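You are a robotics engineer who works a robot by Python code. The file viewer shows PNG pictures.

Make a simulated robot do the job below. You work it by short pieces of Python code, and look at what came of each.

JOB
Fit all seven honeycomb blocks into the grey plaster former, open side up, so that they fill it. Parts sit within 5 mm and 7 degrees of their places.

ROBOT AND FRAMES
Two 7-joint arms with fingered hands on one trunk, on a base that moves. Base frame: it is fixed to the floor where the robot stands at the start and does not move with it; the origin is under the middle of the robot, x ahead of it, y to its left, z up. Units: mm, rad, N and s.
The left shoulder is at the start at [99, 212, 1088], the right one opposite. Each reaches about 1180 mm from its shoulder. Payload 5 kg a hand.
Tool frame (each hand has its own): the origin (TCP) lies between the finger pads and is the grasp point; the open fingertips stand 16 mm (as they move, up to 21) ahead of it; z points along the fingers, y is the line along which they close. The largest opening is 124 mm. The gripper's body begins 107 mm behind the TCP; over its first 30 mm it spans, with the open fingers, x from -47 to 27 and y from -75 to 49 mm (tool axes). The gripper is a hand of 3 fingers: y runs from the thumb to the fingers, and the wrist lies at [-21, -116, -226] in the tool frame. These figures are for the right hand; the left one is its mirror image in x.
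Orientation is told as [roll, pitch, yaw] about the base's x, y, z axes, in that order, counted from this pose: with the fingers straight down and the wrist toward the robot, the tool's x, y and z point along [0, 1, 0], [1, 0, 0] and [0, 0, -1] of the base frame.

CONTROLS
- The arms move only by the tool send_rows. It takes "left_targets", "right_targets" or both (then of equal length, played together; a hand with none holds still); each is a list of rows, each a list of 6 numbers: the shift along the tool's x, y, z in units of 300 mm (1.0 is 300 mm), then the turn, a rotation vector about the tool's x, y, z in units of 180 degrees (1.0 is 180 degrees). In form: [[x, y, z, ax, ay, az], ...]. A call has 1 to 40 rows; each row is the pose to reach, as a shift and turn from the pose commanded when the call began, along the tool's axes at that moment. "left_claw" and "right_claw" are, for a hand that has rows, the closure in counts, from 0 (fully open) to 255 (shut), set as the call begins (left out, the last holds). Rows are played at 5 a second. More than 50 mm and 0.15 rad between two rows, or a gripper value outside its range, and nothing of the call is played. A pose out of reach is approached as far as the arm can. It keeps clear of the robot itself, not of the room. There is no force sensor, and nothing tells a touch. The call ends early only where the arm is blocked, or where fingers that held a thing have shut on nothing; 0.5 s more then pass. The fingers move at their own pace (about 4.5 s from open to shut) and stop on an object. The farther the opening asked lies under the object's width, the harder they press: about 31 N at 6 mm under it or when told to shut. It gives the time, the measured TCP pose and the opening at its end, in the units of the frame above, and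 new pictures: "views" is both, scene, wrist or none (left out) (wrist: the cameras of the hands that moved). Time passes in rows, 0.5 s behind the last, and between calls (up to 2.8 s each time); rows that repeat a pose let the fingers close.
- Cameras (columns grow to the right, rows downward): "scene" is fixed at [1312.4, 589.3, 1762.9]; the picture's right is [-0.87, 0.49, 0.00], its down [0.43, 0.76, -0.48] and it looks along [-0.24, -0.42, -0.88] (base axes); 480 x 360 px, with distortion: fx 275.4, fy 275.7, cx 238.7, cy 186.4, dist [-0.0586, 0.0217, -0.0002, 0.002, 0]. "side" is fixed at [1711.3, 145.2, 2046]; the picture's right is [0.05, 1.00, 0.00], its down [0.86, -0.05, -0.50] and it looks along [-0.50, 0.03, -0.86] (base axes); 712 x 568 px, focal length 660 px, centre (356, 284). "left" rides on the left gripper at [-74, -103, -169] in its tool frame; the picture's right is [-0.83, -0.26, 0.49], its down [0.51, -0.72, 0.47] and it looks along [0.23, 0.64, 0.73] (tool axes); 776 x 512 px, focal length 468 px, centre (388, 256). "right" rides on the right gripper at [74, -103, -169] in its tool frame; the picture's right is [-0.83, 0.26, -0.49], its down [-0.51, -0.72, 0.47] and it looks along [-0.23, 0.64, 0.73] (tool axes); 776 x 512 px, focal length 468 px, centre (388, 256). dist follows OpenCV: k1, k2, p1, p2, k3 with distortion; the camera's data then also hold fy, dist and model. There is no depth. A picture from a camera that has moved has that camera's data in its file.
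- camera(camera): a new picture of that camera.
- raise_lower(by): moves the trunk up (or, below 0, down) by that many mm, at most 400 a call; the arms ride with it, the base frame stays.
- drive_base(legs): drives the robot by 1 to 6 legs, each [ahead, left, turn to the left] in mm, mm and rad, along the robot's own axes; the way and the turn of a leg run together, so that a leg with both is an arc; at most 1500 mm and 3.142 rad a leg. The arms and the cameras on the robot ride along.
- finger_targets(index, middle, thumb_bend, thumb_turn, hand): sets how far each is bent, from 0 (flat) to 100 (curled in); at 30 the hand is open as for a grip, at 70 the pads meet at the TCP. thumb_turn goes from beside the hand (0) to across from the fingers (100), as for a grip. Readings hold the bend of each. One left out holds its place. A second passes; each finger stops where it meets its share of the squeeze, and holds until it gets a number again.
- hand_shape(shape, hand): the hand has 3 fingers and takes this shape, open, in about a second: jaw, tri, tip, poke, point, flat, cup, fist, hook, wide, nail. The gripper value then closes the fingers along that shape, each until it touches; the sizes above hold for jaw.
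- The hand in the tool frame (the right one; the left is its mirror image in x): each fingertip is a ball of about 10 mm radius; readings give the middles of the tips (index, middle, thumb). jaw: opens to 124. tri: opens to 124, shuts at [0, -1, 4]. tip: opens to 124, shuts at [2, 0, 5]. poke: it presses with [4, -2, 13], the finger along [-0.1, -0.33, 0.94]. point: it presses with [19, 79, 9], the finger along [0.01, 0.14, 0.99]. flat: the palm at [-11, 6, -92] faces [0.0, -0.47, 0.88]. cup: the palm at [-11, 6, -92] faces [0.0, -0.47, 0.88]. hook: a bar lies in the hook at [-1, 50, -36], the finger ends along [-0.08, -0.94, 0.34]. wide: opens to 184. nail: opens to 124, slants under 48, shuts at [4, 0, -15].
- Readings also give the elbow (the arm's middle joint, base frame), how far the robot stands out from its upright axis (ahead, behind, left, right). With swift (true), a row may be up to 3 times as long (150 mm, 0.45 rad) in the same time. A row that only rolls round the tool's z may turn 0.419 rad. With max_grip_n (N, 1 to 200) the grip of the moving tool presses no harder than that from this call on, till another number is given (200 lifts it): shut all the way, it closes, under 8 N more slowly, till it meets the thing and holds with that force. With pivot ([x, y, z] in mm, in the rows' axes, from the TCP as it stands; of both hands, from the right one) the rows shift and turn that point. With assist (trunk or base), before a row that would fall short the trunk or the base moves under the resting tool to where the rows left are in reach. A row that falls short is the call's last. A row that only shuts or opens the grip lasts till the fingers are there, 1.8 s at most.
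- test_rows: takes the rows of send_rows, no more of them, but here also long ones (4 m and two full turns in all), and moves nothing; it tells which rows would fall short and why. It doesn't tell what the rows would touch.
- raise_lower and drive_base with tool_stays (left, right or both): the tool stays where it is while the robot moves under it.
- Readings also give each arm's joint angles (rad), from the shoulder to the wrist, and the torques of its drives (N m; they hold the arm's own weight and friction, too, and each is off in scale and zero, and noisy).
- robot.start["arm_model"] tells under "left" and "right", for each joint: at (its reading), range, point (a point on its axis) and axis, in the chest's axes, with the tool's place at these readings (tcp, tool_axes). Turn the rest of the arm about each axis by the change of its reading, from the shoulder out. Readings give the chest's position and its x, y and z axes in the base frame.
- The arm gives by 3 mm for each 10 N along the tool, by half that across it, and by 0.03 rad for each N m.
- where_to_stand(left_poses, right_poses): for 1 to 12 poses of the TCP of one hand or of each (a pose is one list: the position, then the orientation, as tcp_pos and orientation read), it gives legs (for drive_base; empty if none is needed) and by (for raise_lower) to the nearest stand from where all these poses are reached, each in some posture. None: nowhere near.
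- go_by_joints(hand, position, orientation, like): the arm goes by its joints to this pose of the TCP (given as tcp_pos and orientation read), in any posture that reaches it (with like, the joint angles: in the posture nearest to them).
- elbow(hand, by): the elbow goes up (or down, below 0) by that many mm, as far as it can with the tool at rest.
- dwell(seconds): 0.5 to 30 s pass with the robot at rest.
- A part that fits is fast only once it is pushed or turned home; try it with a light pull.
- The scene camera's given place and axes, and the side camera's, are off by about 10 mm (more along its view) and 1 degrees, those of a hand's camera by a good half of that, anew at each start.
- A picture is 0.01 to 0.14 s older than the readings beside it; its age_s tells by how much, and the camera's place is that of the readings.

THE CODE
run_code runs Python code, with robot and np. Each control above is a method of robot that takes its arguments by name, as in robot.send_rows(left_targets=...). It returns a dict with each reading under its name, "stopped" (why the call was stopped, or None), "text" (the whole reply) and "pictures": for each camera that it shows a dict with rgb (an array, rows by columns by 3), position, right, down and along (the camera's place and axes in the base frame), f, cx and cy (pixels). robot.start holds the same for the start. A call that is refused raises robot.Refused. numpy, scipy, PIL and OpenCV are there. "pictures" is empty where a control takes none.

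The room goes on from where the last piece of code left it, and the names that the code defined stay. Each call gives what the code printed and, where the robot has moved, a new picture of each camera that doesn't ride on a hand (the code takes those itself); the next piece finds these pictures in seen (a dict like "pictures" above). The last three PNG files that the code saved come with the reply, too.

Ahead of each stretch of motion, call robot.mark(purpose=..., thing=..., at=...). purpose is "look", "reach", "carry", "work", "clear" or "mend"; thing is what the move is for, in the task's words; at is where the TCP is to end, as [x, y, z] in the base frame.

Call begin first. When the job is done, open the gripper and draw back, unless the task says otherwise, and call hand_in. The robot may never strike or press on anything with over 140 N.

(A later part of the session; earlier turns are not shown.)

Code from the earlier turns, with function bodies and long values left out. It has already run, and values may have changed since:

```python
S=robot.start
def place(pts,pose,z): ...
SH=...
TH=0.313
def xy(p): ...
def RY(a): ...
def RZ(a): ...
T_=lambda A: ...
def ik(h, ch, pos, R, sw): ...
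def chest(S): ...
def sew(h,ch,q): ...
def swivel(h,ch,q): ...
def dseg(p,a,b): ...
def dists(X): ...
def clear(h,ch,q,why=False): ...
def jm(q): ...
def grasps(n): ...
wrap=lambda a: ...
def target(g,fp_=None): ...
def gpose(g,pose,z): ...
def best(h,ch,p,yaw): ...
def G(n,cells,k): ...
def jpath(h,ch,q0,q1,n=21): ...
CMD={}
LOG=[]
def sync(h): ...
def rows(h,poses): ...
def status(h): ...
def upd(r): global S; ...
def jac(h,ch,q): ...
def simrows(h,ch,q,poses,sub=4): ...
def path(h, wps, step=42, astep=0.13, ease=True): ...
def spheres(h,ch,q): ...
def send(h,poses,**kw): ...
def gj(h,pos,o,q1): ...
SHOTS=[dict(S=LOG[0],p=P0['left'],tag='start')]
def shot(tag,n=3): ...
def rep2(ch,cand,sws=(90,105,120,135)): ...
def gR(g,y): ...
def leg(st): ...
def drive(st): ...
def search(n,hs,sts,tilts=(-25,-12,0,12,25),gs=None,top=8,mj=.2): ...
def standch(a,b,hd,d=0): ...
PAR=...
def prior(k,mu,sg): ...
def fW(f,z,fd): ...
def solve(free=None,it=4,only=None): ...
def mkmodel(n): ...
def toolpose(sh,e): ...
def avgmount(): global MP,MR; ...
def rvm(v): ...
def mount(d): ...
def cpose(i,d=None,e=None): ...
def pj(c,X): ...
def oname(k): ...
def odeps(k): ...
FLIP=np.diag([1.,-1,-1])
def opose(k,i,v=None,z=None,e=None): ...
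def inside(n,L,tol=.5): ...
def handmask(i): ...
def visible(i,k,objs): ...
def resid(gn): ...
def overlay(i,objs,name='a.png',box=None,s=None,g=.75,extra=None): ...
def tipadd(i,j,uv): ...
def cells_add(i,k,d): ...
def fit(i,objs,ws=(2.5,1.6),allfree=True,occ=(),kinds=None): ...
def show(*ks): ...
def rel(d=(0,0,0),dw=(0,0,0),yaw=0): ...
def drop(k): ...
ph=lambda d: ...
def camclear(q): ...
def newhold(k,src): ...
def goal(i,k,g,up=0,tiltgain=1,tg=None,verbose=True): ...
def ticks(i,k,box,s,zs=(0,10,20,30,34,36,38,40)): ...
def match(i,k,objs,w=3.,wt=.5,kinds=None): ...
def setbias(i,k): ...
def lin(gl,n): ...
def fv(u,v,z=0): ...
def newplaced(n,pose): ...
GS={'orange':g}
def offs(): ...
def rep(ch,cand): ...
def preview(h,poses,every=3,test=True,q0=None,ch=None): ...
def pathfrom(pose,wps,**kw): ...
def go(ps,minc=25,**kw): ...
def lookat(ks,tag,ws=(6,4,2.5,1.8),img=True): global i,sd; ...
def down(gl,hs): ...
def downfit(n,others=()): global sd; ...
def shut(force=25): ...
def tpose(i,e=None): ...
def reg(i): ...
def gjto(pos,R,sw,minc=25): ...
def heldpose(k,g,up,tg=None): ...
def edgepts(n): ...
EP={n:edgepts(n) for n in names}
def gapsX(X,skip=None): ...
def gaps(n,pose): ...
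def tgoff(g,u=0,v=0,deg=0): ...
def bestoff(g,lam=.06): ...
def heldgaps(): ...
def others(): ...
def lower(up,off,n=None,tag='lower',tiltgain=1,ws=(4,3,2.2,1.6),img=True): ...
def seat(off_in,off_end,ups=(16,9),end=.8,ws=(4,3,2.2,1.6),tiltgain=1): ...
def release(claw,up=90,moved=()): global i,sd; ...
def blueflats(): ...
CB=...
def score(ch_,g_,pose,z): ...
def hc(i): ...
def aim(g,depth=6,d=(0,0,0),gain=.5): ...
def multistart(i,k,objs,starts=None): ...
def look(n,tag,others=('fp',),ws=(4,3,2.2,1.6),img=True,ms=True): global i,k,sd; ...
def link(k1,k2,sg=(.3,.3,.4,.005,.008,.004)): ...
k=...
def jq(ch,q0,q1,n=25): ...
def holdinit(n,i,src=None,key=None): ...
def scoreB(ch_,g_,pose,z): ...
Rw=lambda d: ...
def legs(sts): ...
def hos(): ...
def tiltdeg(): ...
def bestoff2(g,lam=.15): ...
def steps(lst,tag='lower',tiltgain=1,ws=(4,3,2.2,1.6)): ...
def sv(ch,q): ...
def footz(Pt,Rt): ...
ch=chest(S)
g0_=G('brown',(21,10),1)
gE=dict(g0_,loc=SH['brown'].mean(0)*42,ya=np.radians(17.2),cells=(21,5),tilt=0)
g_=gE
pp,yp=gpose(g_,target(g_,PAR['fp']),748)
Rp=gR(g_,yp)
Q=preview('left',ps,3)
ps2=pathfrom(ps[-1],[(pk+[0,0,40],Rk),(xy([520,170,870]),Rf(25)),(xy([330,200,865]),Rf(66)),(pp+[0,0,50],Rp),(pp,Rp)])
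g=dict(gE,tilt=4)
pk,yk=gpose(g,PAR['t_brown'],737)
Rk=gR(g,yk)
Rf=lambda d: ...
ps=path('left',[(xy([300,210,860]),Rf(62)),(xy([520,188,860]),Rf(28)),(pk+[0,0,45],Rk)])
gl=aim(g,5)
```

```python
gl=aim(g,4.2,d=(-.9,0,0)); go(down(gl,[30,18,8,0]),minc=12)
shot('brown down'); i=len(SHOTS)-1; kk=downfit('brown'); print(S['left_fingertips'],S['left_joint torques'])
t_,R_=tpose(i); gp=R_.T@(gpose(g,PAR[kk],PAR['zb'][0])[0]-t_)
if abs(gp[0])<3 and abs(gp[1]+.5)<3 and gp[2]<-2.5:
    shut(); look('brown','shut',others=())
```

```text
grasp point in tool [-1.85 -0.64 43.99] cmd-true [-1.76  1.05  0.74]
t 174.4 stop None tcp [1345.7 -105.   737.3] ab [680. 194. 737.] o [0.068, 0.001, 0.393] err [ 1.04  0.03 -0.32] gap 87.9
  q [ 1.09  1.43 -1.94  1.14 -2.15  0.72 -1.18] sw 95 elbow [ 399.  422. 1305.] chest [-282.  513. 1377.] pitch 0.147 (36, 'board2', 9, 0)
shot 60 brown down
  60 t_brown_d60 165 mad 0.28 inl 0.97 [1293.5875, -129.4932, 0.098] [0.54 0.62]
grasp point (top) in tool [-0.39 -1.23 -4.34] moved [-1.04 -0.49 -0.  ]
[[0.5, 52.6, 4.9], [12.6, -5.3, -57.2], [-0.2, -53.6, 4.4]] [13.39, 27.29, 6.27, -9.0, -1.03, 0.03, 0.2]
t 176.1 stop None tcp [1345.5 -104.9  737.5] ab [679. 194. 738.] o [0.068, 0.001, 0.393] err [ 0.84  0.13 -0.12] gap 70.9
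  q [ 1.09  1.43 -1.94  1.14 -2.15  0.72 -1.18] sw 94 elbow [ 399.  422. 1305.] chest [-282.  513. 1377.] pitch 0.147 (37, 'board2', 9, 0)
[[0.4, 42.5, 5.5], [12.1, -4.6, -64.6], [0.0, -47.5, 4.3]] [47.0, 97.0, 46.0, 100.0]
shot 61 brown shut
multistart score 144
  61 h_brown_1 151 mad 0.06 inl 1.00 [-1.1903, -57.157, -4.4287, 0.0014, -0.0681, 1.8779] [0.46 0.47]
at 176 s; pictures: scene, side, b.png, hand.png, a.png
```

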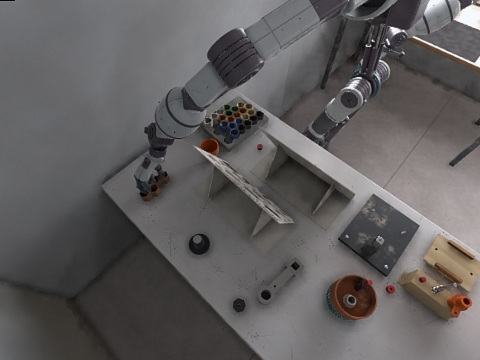

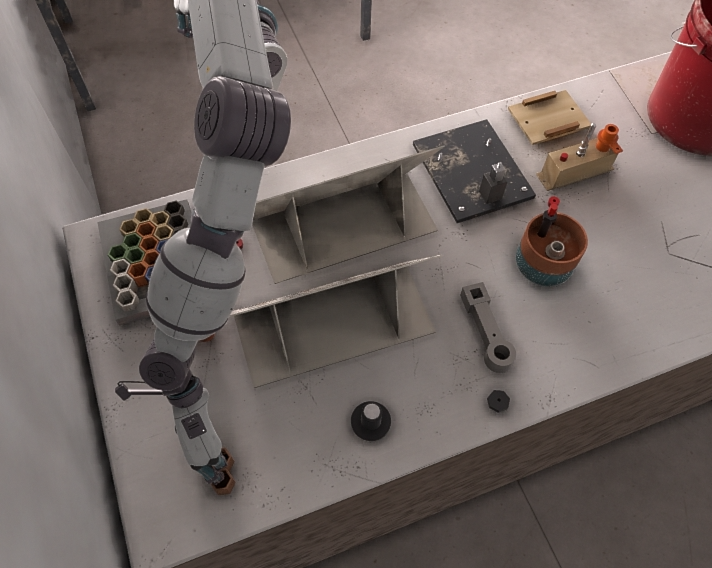

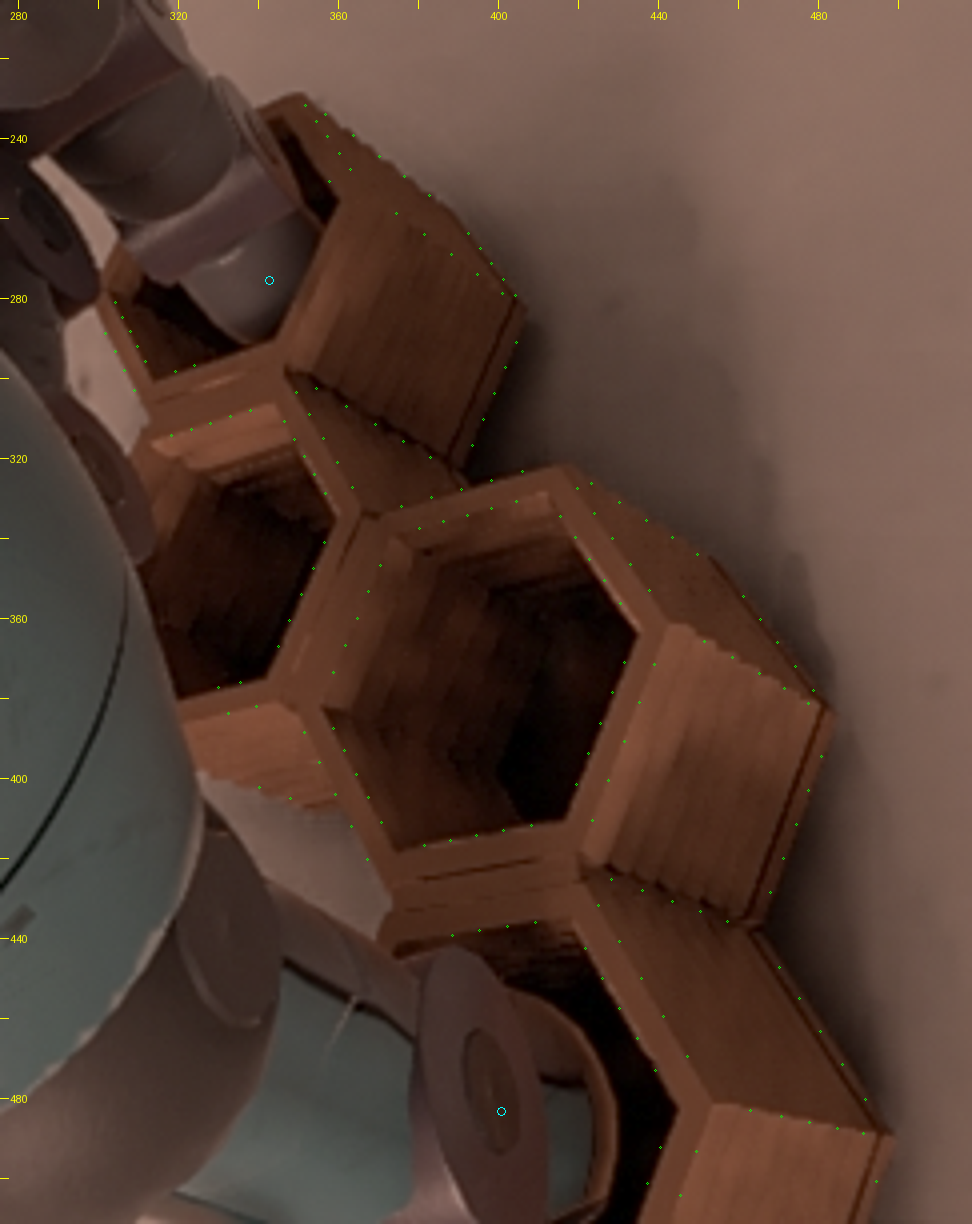

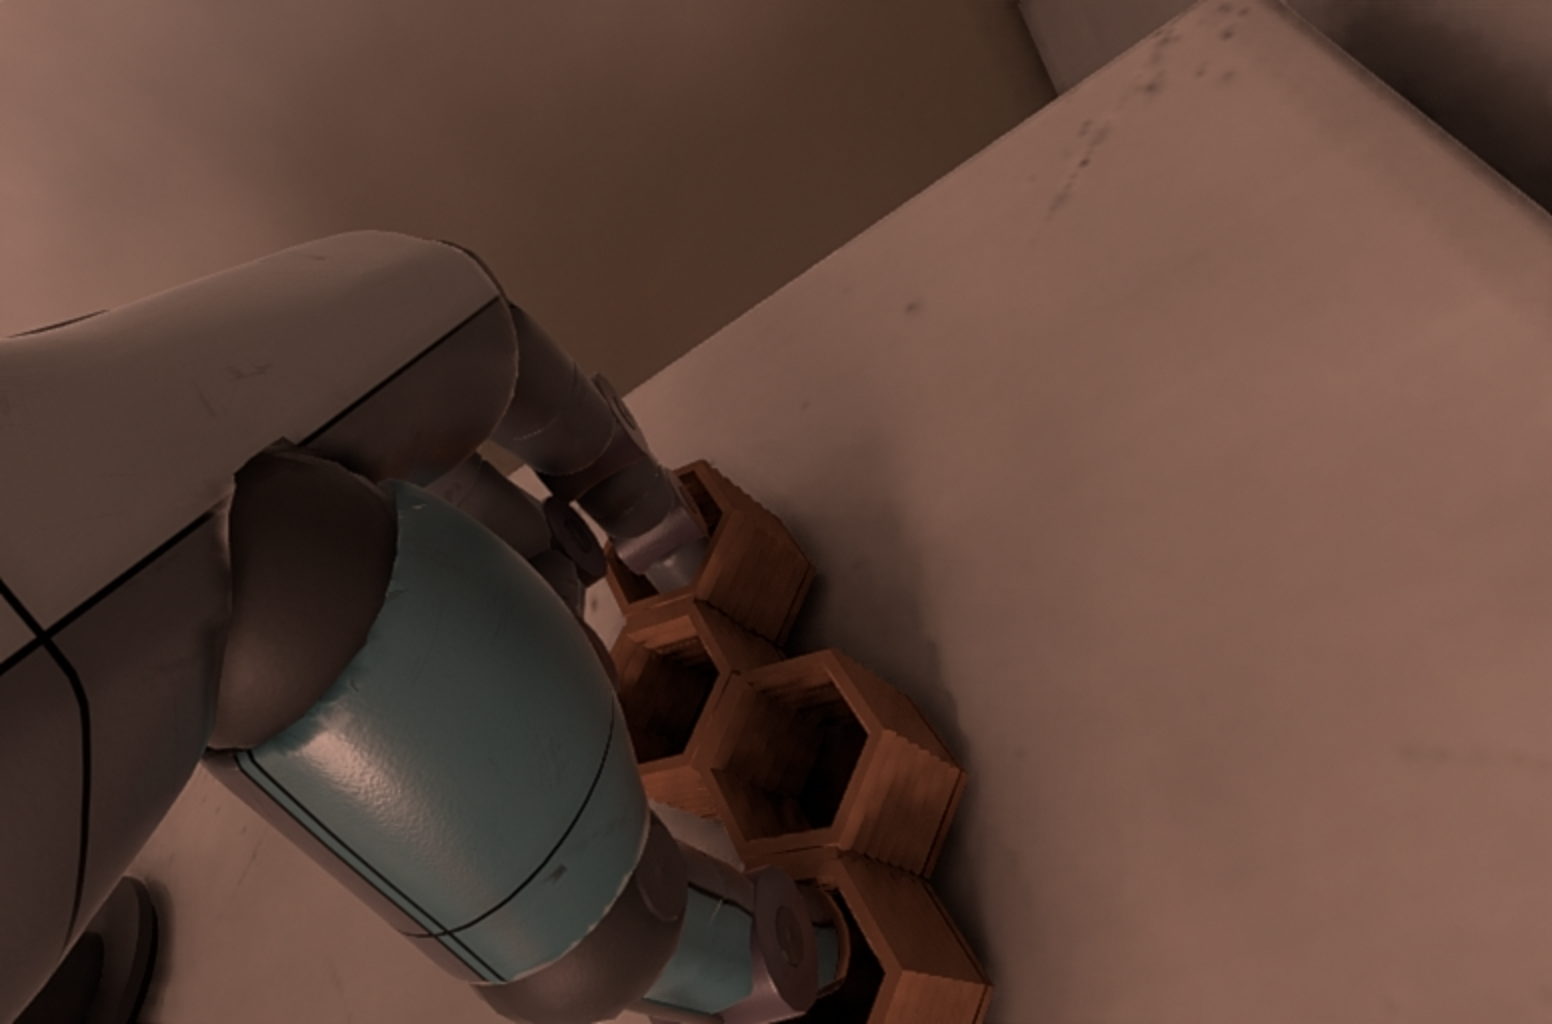

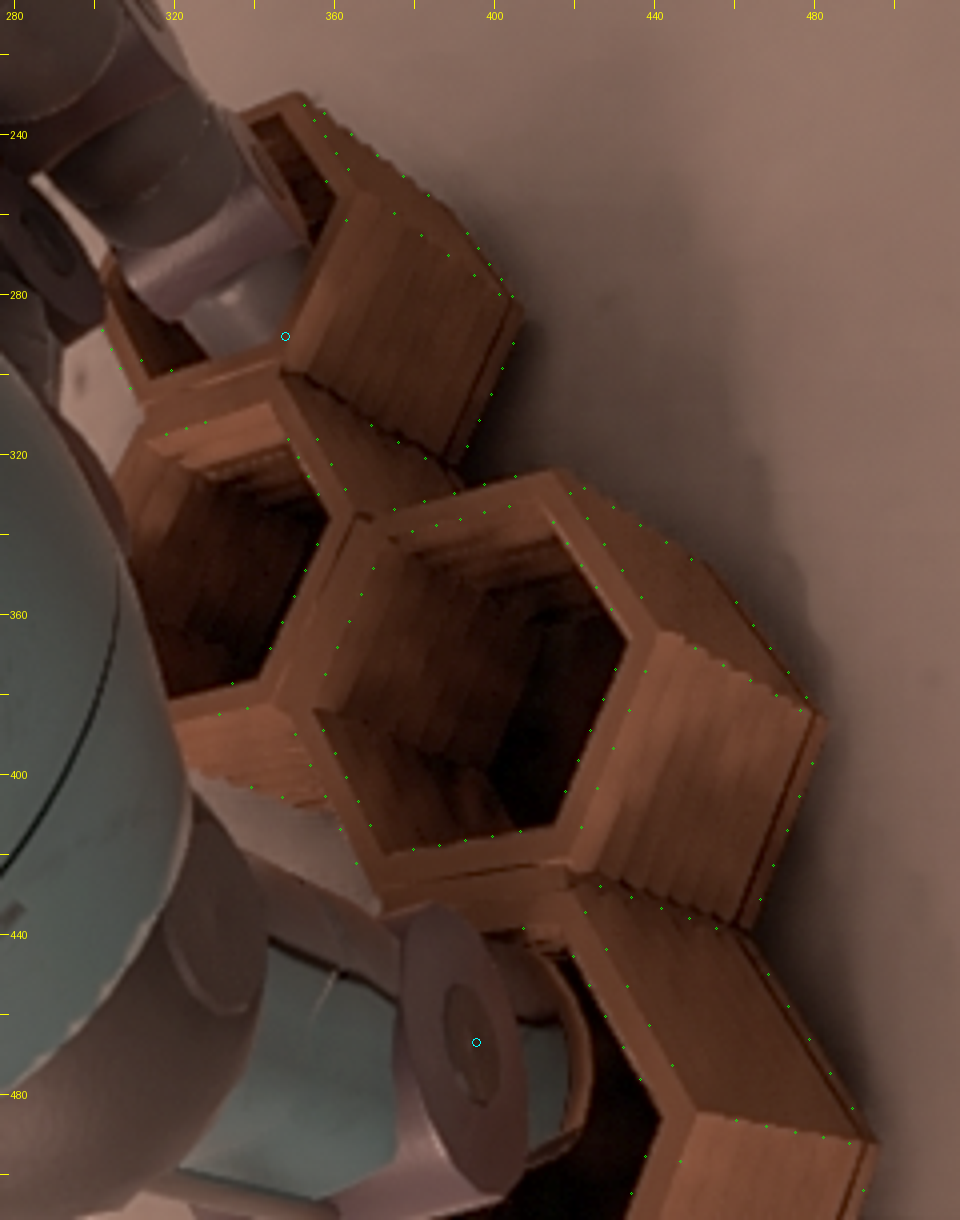

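```python
b2=bestoff2(g); bo=bestoff(g); hp=heldpose(k,g,49,tgoff(g,*b2))
ps=path('left',[(CMD['left'][0]+[0,0,40],CMD['left'][1]),(xy([520,182,865]),Rf(25)),(xy([325,205,862]),Rf(67)),hp]); Q=preview('left',ps,3)
v=PAR[k]; X=np.c_[EP['brown'],np.full(len(EP['brown']),-39.5)]@(rvm(np.r_[v[3:5],0])@RZ(v[5])@FLIP).T+v[:3]
cf=min(min(dists((X@R.T+p)[None])[m].min() for m in ('funnel','board2','board1','wall')) for p,R in ps); print('block clearance',cf); assert cf>22 and jm(Q).min()>.15
robot.mark(purpose='carry',thing='brown honeycomb block',at=heldpose(k,g,0)[0].tolist())
go(ps,minc=35)
look('brown','hover',others(),ws=(6,4,3,2.2,1.6)); goal(i,k,g); heldgaps(); offs(); b2=bestoff2(g); bo=bestoff(g)
```

```text
best off (no wall) [ 0.27 -0.46 -0.03] {'wall': 0.5, 'orange': 3.2, 'white': 2.1, 'blue': 2.1}
best off [0. 0. 0.] {'wall': 1.1, 'orange': 2.9, 'white': 2.6, 'blue': 1.6}
0 [679. 194. 760.] phi 5 [ 1.12  1.47 -1.92  1.19 -2.17  0.76 -1.19] sw 92 (52, 'board2', 9) jm 0.64 cam 111
3 [605. 186. 843.] phi 13 [ 1.24  1.62 -1.82  1.52 -2.22  1.11 -1.08] sw 80 (74, 'wall', 16) jm 0.64 cam 111
6 [489. 184. 865.] phi 31 [ 1.28  1.61 -1.78  1.74 -2.12  1.44 -0.72] sw 78 (53, 'wall', 16) jm 0.57 cam 111
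9 [394. 197. 864.] phi 52 [ 1.29  1.55 -1.78  1.84 -1.91  1.6  -0.3 ] sw 79 (58, 'wall', 16) jm 0.41 cam 111
12 [297. 206. 839.] phi 72 [ 1.26  1.46 -1.79  1.89 -1.69  1.58  0.12] sw 83 (57, 'wall', 11) jm 0.42 cam 111
14 [272. 206. 798.] phi 75 [ 1.21  1.39 -1.81  1.85 -1.67  1.51  0.21] sw 87 (55, 'wall', 11) jm 0.50 cam 111
worst (52, 'board2', 9, 0) n 15 jm 0.38 cam 111
every row is in reach
block clearance 25.555512931614892
t 179.6 stop None tcp [ 954.6 -216.7  798.3] ab [273. 208. 798.] o [0.065, -0.005, 1.628] err [-0.04  2.82  0.66] gap 70.2
  q [ 1.22  1.39 -1.83  1.85 -1.67  1.51  0.21] sw 87 elbow [ 395.  392. 1311.] chest [-282.  515. 1377.] pitch 0.144 (57, 'wall', 11, 0)
shot 62 brown hover
multistart score 134
  62 h_brown_2 150 mad 0.08 inl 0.99 [-1.1827, -56.8937, -3.9623, -0.0017, -0.0704, 1.8726] [0.49 0.5 ]
  62 fp 77 mad 0.17 inl 0.95 [747.5507, -222.1419, 0.2738] [0.1  0.13]
  62 p_black_3 32 mad 0.08 inl 1.00 [746.7437, -222.1033, 0.2737] [0.25 0.3 ]
  62 p_tan_0 7 mad 0.07 inl 1.00 [817.2969, -239.5736, -2.8639] [0.29 0.24]
block off (former axes) [0.87 1.26] height over seat 49.1 rot deg [-0.41  0.32 -0.29]
foot gaps {'wall': -0.7, 'orange': 4.1, 'white': 3.1, 'blue': 0.9} foot over floor 48.6..49.7 torques [17.57, 16.16, 10.16, 0.73, 0.03, 0.85, 0.11]
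   orange off [-0.44 -0.2 ] deg -0.31
   green off [-0.58  0.53] deg 0.01
   black off [-0.77  0.25] deg -0.01
   white off [-0.48 -0.45] deg -0.23
   blue off [-0.38 -1.14] deg -0.03
   tan off [-0.46  0.59] deg 0.23
best off (no wall) [ 0.28 -0.48 -0.03] {'wall': 0.5, 'orange': 3.2, 'white': 2.1, 'blue': 2.1}
best off [0. 0. 0.] {'wall': 1.1, 'orange': 2.9, 'white': 2.7, 'blue': 1.6}
at 180 s; pictures: scene, side, hand.png, a.png
```

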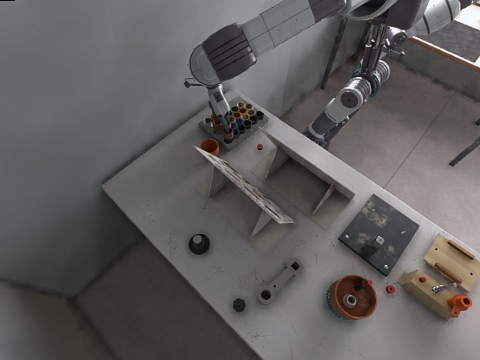

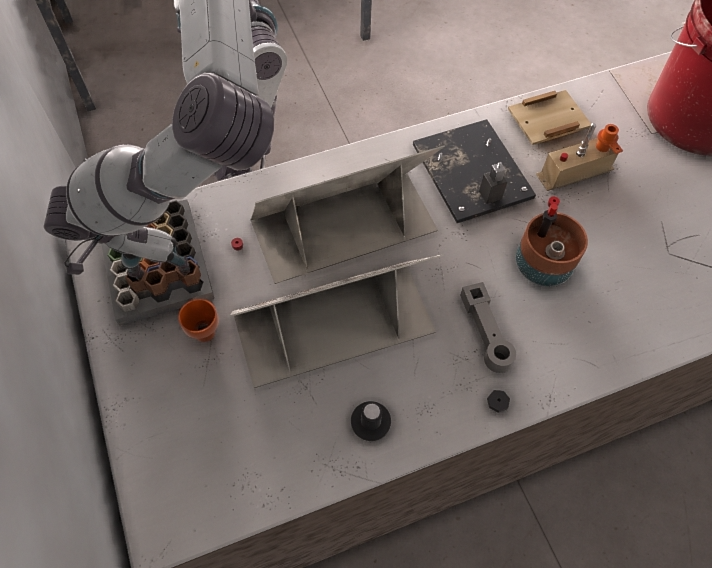

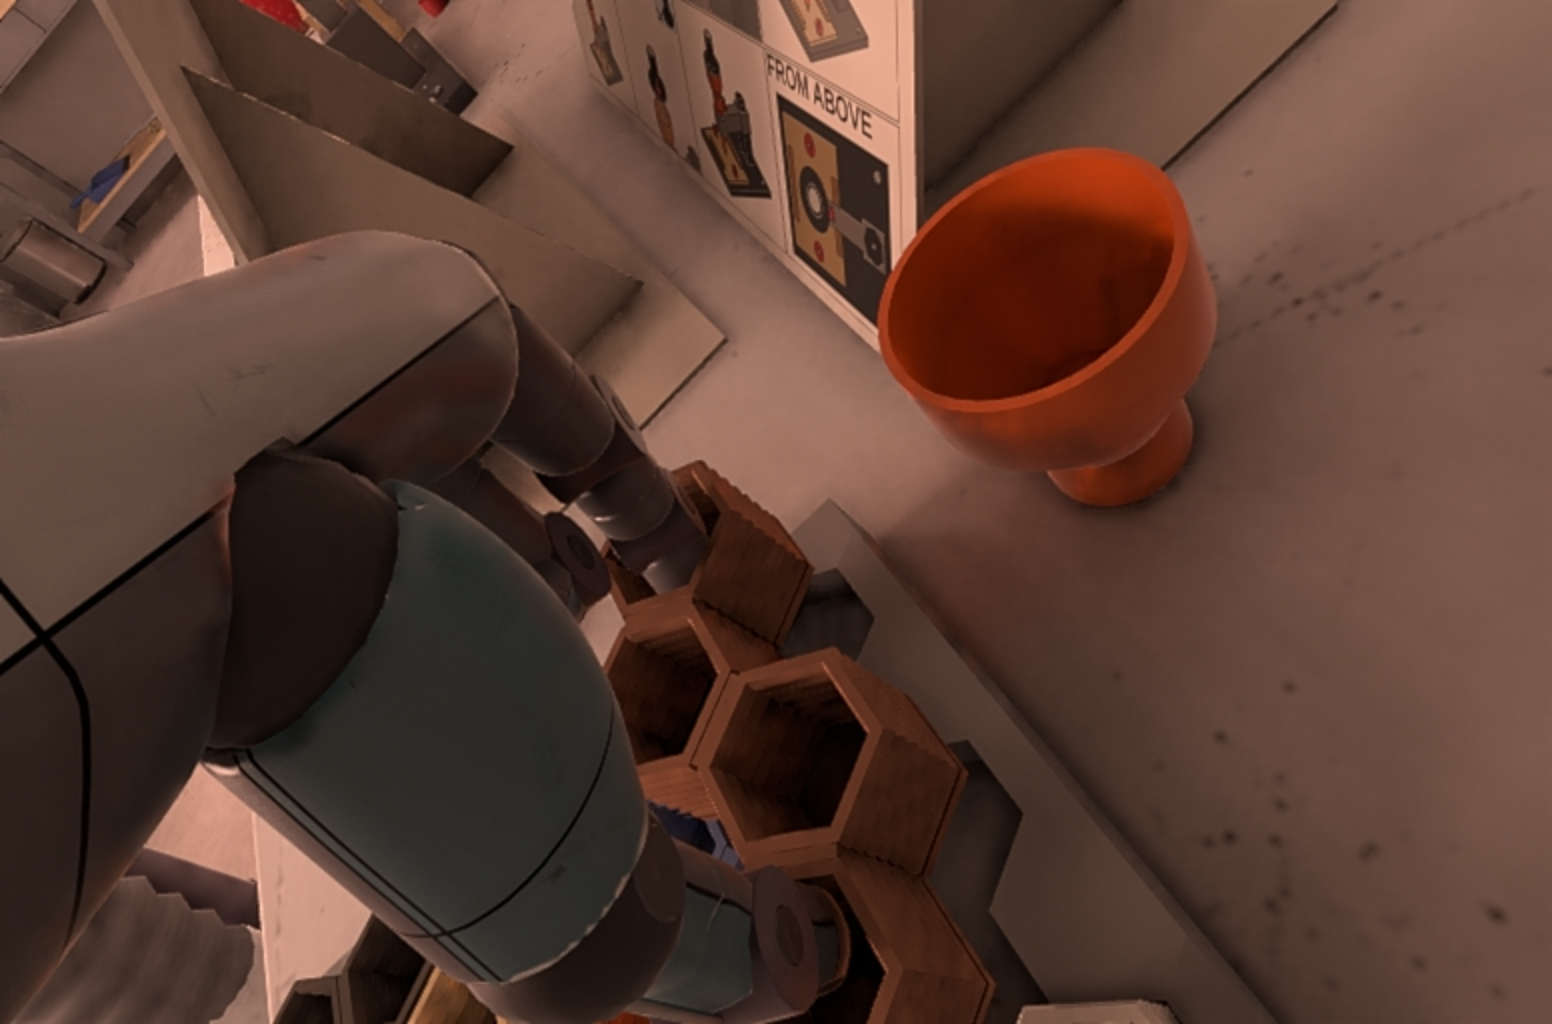

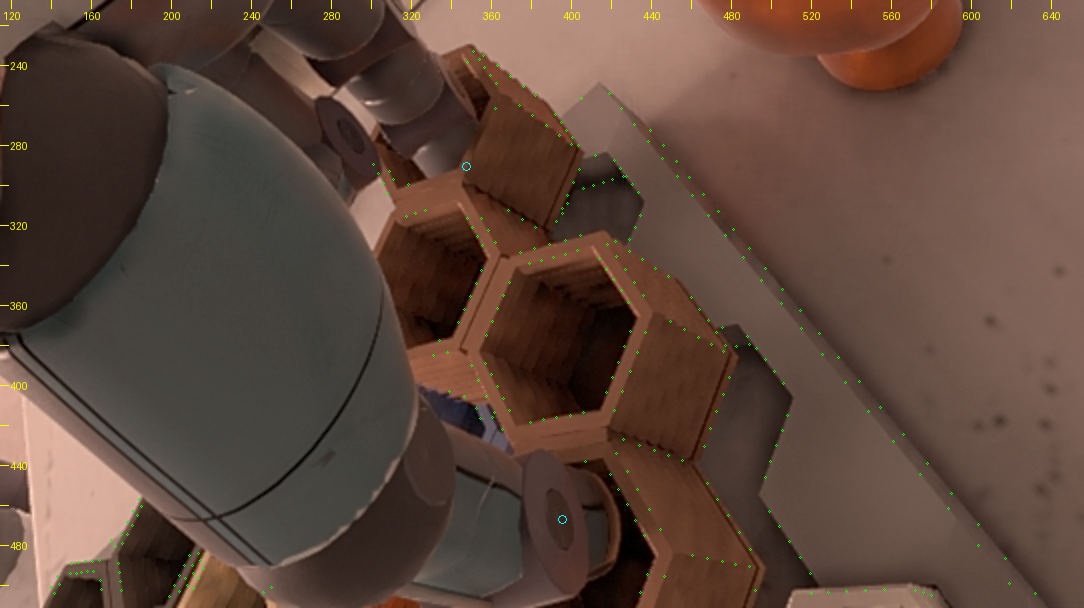

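```python
b2=np.array([.5,-.2,0]); o1=np.array([-.6,-.25,0]); print(gaps('brown',tgoff(g,*b2)),gaps('brown',tgoff(g,*o1)))
steps([(45,b2),(41,b2),(35,b2)],tiltgain=.7)
if hos()<36.8 and tiltdeg()<1.5:
    steps([(28,(b2+o1)/2),(22,o1)],tiltgain=.7)
```

```text
{'wall': 0.5999999999998735, 'orange': 3.425353472434491, 'white': 2.2347258314947, 'blue': 1.9928958602994697} {'wall': 1.0165063509460879, 'orange': 2.325640300445631, 'white': 2.4674047650963615, 'blue': 1.4867474258882467}
t 180.6 stop None tcp [ 955.5 -220.7  782.6] ab [273. 204. 783.] o [0.07, 0.0, 1.62] err [ 0.75  0.24 -0.89] gap 70.2
  q [ 1.2   1.37 -1.83  1.82 -1.67  1.48  0.2 ] sw 88 elbow [ 392.  390. 1301.] chest [-282.  514. 1377.] pitch 0.145 (55, 'wall', 11, 0)
shot 63 brown lower
multistart score 134
  63 h_brown_3 146 mad 0.08 inl 1.00 [-1.2902, -57.0825, -4.2958, -0.0021, -0.0695, 1.8722] [0.49 0.5 ]
  63 fp 66 mad 0.28 inl 0.97 [747.5631, -222.1444, 0.2737] [0.1  0.13]
  63 p_black_3 34 mad 0.18 inl 0.91 [746.7448, -222.069, 0.2735] [0.24 0.29]
  63 p_white_2 14 mad 0.23 inl 0.93 [988.7633, -305.9766, -2.8698] [0.29 0.32]
  63 p_tan_0 16 mad 0.27 inl 0.94 [817.2958, -239.5519, -2.8637] [0.27 0.24]
block off (former axes) [-0.06 -2.01] height over seat 34.7 rot deg [-0.1  -0.09  0.09]
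foot gaps {'wall': -0.6, 'orange': 2.8, 'white': 0.9, 'blue': 1.9} foot over floor 34.6..34.9 torques [17.37, 16.7, 9.88, 0.81, -0.06, 0.97, 0.18]
t 181.3 stop None tcp [ 955.  -219.9  770.3] ab [272. 205. 770.] o [0.07, -0.001, 1.62] err [ 1.26 -0.53 -0.45] gap 70.2
  q [ 1.19  1.35 -1.83  1.8  -1.68  1.46  0.2 ] sw 89 elbow [ 389.  384. 1297.] chest [-282.  514. 1377.] pitch 0.145 (55, 'funnel', 18, 0)
shot 64 brown lower
multistart score 133
  64 h_brown_4 149 mad 0.11 inl 1.00 [-1.4658, -57.2177, -4.6977, 0.0022, -0.0767, 1.8717] [0.49 0.52]
  64 fp 59 mad 0.10 inl 0.97 [747.5349, -222.1337, 0.2737] [0.1  0.13]
  64 p_black_3 52 mad 0.13 inl 1.00 [746.7045, -222.1087, 0.2737] [0.23 0.27]
  64 p_white_2 13 mad 0.24 inl 1.00 [988.742, -305.9067, -2.8692] [0.28 0.26]
  64 p_blue_1 18 mad 0.21 inl 1.00 [898.8255, -218.6206, -0.7737] [0.19 0.2 ]
  64 p_tan_0 26 mad 0.06 inl 1.00 [817.2667, -239.542, -2.8636] [0.26 0.22]
block off (former axes) [ 0.59 -0.83] height over seat 21.7 rot deg [0.13 0.42 0.07]
foot gaps {'wall': -0.1, 'orange': 3.6, 'white': 1.4, 'blue': 2.7} foot over floor 21.4..22.0 torques [17.82, 16.81, 9.68, 0.69, -0.06, 0.89, 0.17]
at 181 s; pictures: scene, side, hand.png, a.png
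```

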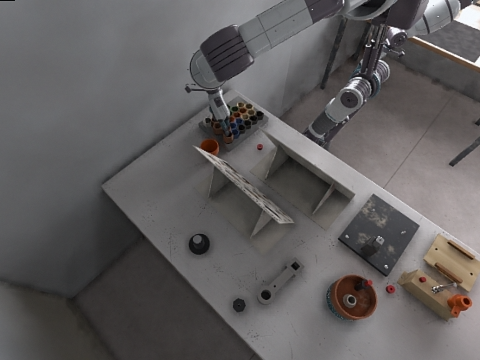

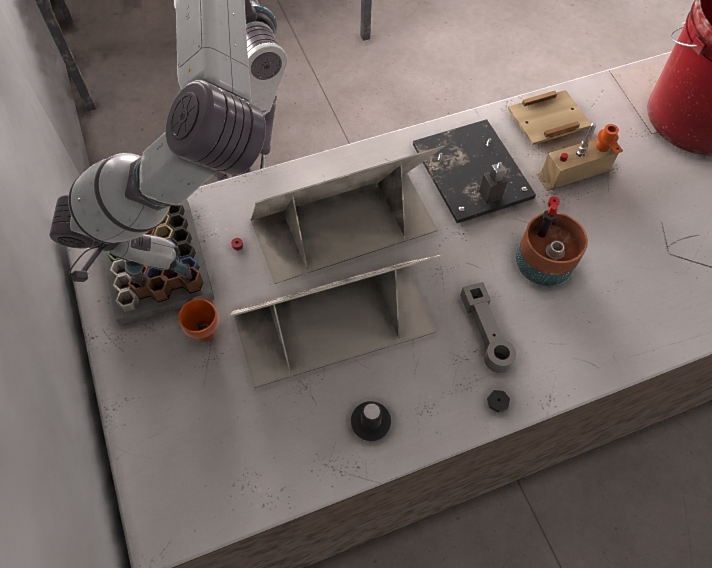

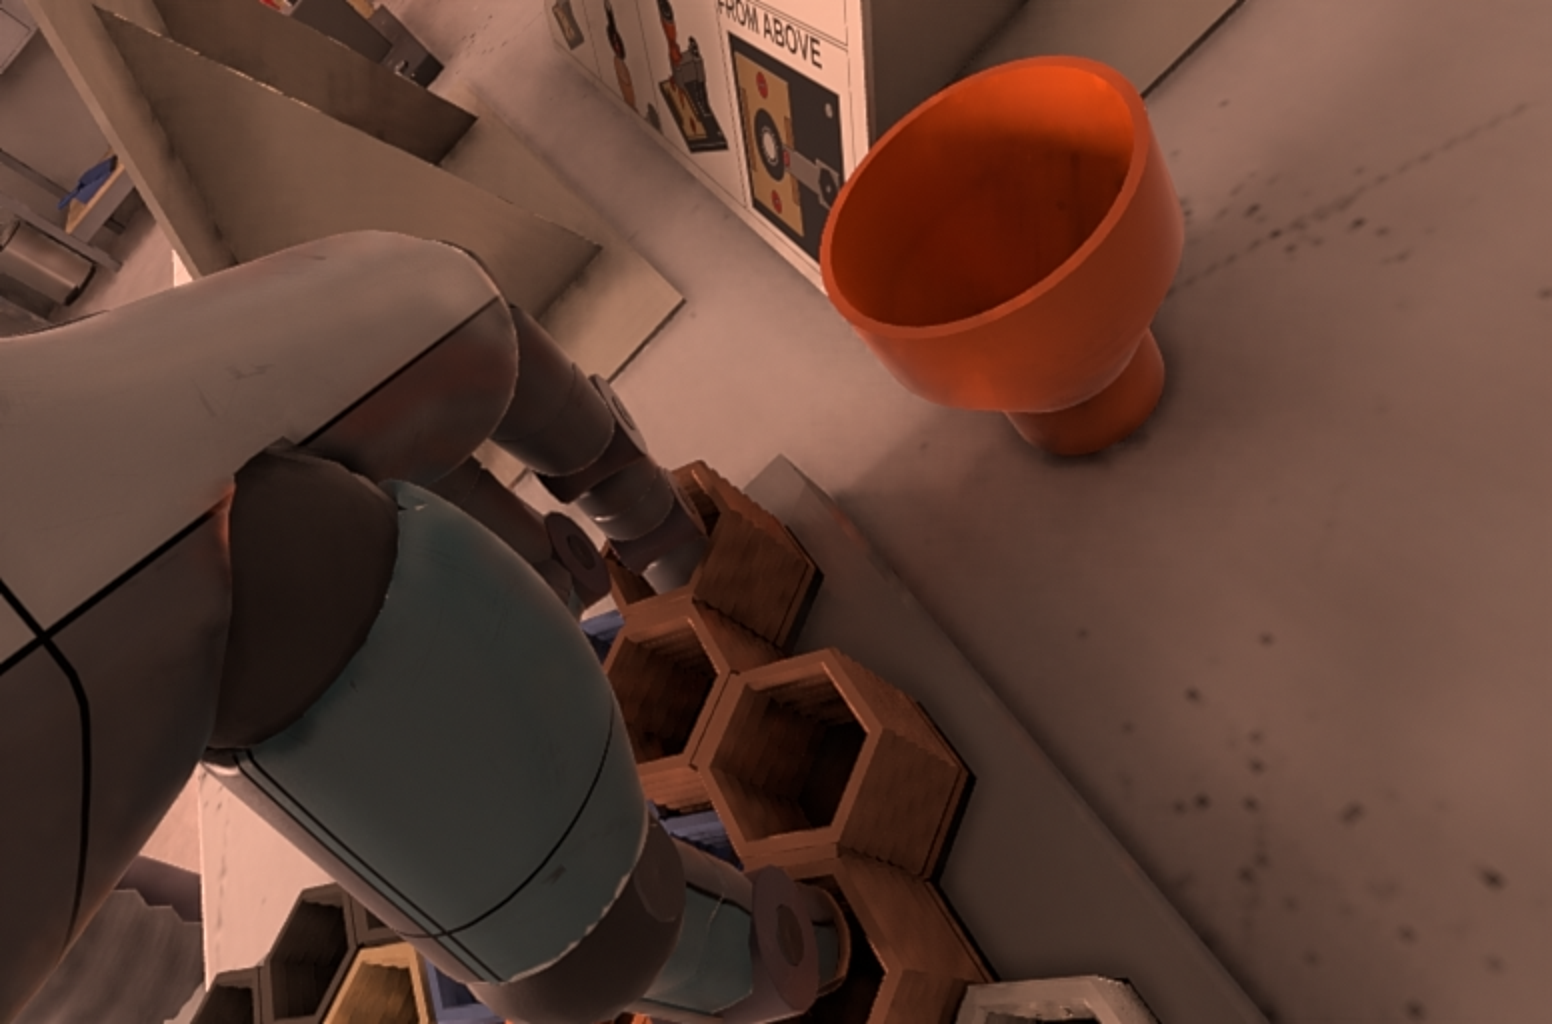

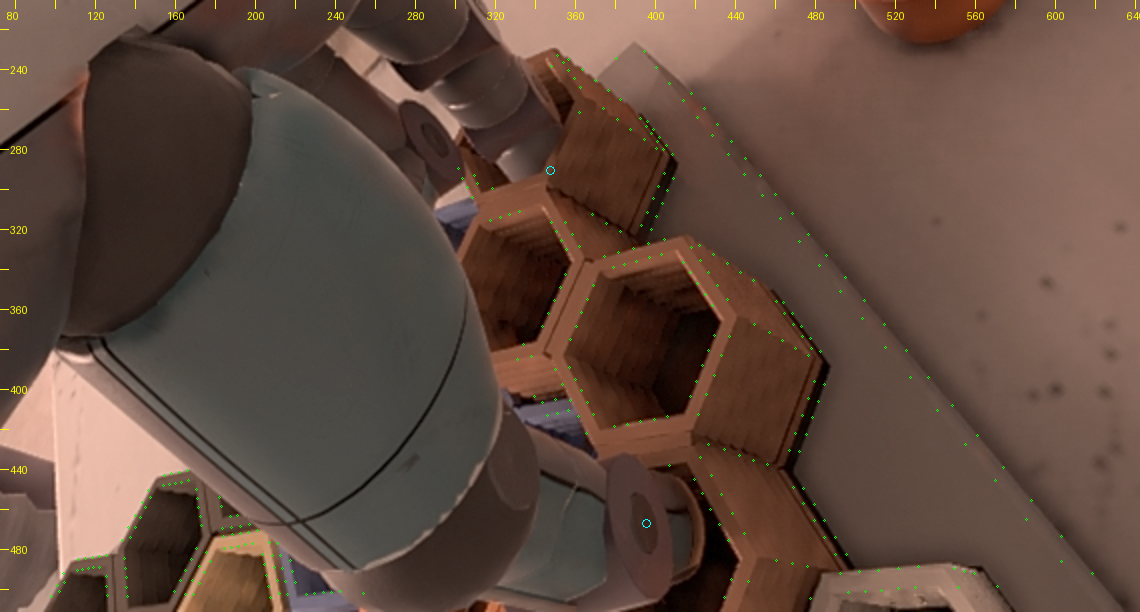

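```python
o1=np.array([-.8,-.3,0])
steps([(20.8,o1),(18.8,o1),(14.5,o1)],tiltgain=.6)
if hos()<16 and tiltdeg()<1.5:
    o2=np.array([-.3,-.2,0]); steps([(8,o2),(3.5,o2),(1.0,o2)],'seat',tiltgain=.5)
```

```text
t 182.2 stop None tcp [ 952.7 -219.4  764.1] ab [270. 206. 764.] o [0.07, 0.0, 1.62] err [ 0.38 -0.15  0.56] gap 70.1
  q [ 1.18  1.35 -1.83  1.79 -1.68  1.45  0.2 ] sw 89 elbow [ 389.  378. 1293.] chest [-282.  514. 1377.] pitch 0.144 (55, 'funnel', 18, 0)
shot 65 brown lower
multistart score 122
  65 h_brown_5 141 mad 0.09 inl 1.00 [-0.8876, -57.2946, -4.3977, -0.0017, -0.0661, 1.882] [0.6  0.62]
  65 fp 66 mad 0.22 inl 0.94 [747.5156, -222.1319, 0.2736] [0.1  0.13]
  65 p_black_3 53 mad 0.08 inl 1.00 [746.7311, -222.0897, 0.2737] [0.23 0.25]
  65 p_white_2 13 mad 0.20 inl 1.00 [988.7035, -305.8761, -2.8689] [0.26 0.23]
  65 p_blue_1 14 mad 0.37 inl 1.00 [898.8044, -218.6257, -0.7737] [0.18 0.19]
  65 p_tan_0 28 mad 0.12 inl 1.00 [817.3092, -239.5044, -2.864] [0.24 0.21]
block off (former axes) [-1.35 -0.17] height over seat 16.1 rot deg [-0.01 -0.23  0.68]
foot gaps {'wall': 0.8, 'orange': 0.8, 'white': 1.7, 'blue': 0.5} foot over floor 16.0..16.3 torques [16.14, 16.16, 8.28, 1.09, 0.41, 0.76, 0.08]
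at 182 s; pictures: scene, side, hand.png, a.png
```

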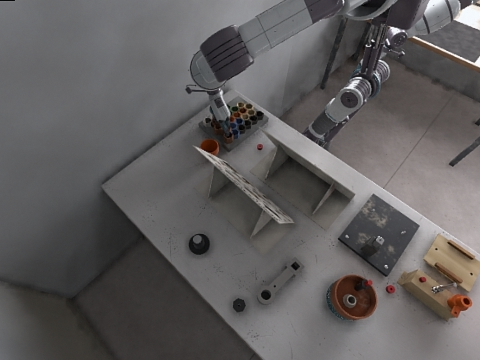

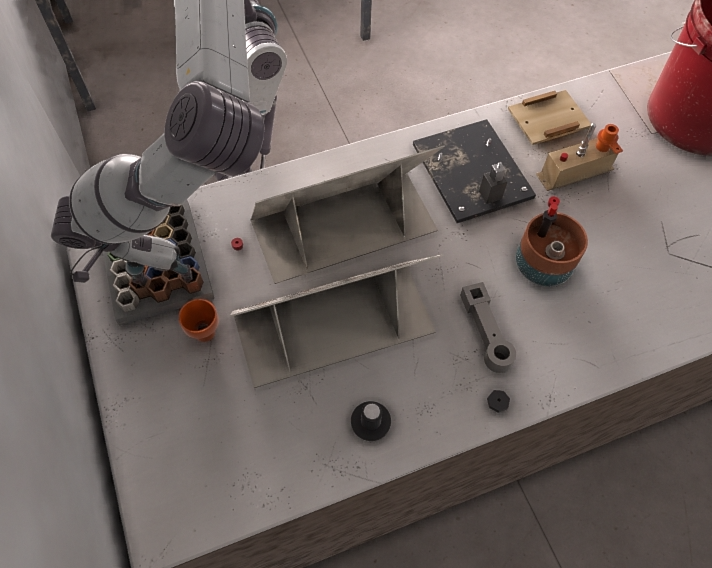

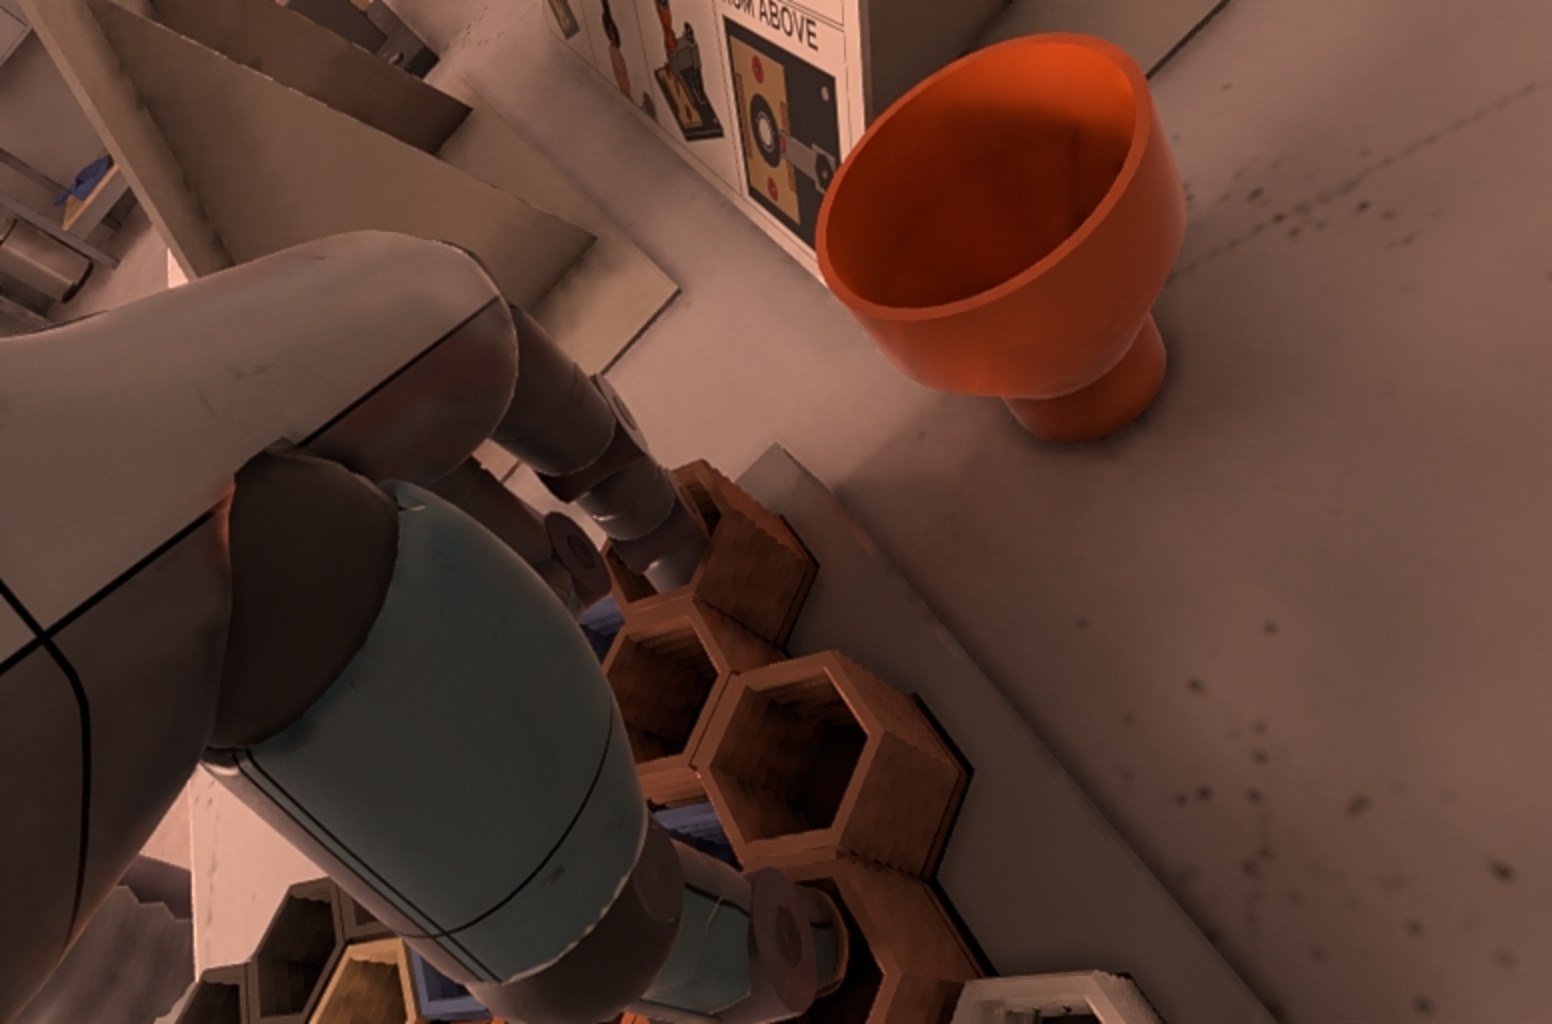

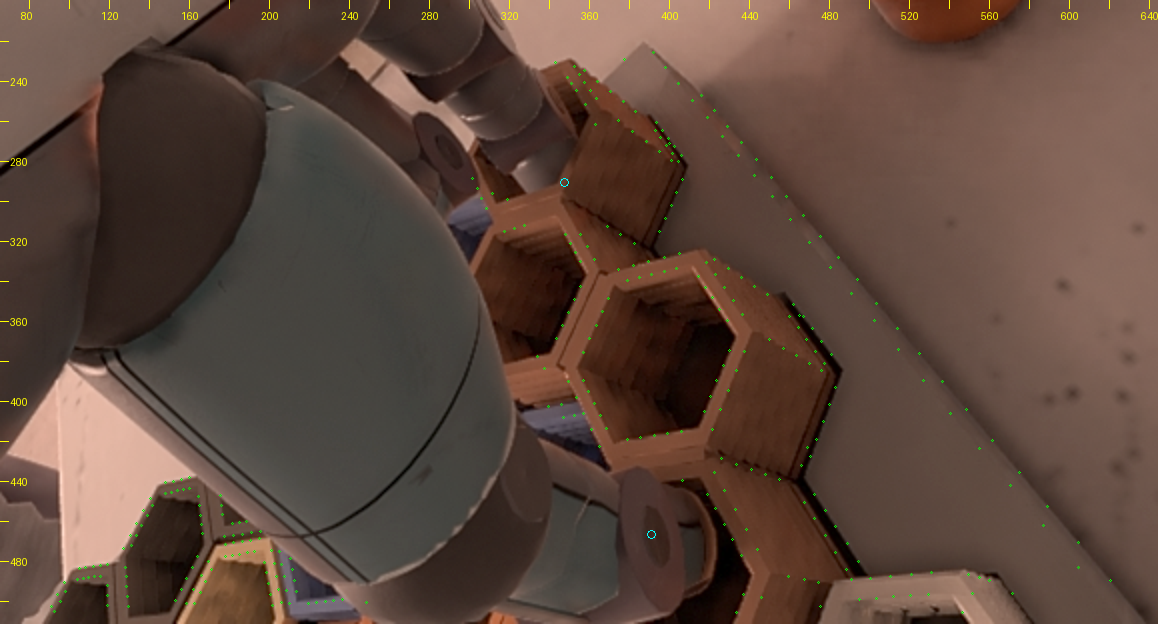

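```python
o2=np.array([-.8,-.2,-.5]); steps([(11,o2),(6,o2),(3,o2),(1.0,o2)],'seat',tiltgain=.3)
```

```text
t 183.4 stop None tcp [ 953.  -218.   749.5] ab [271. 208. 750.] o [0.073, 0.007, 1.629] err [0.16 1.13 1.07] gap 70.1
  q [ 1.16  1.33 -1.84  1.76 -1.68  1.42  0.2 ] sw 90 elbow [ 386.  375. 1286.] chest [-282.  514. 1377.] pitch 0.145 (53, 'funnel', 18, 0)
shot 66 brown seat
multistart score 98
  66 h_brown_6 114 mad 0.11 inl 1.00 [-0.2641, -57.4263, -4.6352, 0.0005, -0.0744, 1.89] [0.75 0.81]
  66 fp 64 mad 0.14 inl 0.98 [747.5157, -222.1323, 0.2737] [0.1  0.13]
  66 p_black_3 70 mad 0.10 inl 1.00 [746.7715, -222.0759, 0.2739] [0.22 0.24]
  66 p_white_2 13 mad 0.19 inl 1.00 [988.7231, -305.7966, -2.8684] [0.24 0.2 ]
  66 p_blue_1 15 mad 0.39 inl 0.93 [898.7747, -218.6231, -0.7735] [0.18 0.19]
  66 p_tan_0 30 mad 0.09 inl 1.00 [817.3624, -239.4879, -2.8644] [0.23 0.2 ]
block off (former axes) [-1.57 -0.26] height over seat 0.9 rot deg [0.43 0.06 0.63]
foot gaps {'wall': 0.9, 'orange': 0.7, 'white': 1.3, 'blue': 0.7} foot over floor 0.3..1.5 torques [16.92, 17.41, 8.48, 0.59, 0.18, 0.92, 0.12]
at 183 s; pictures: scene, side, hand.png, a.png
```

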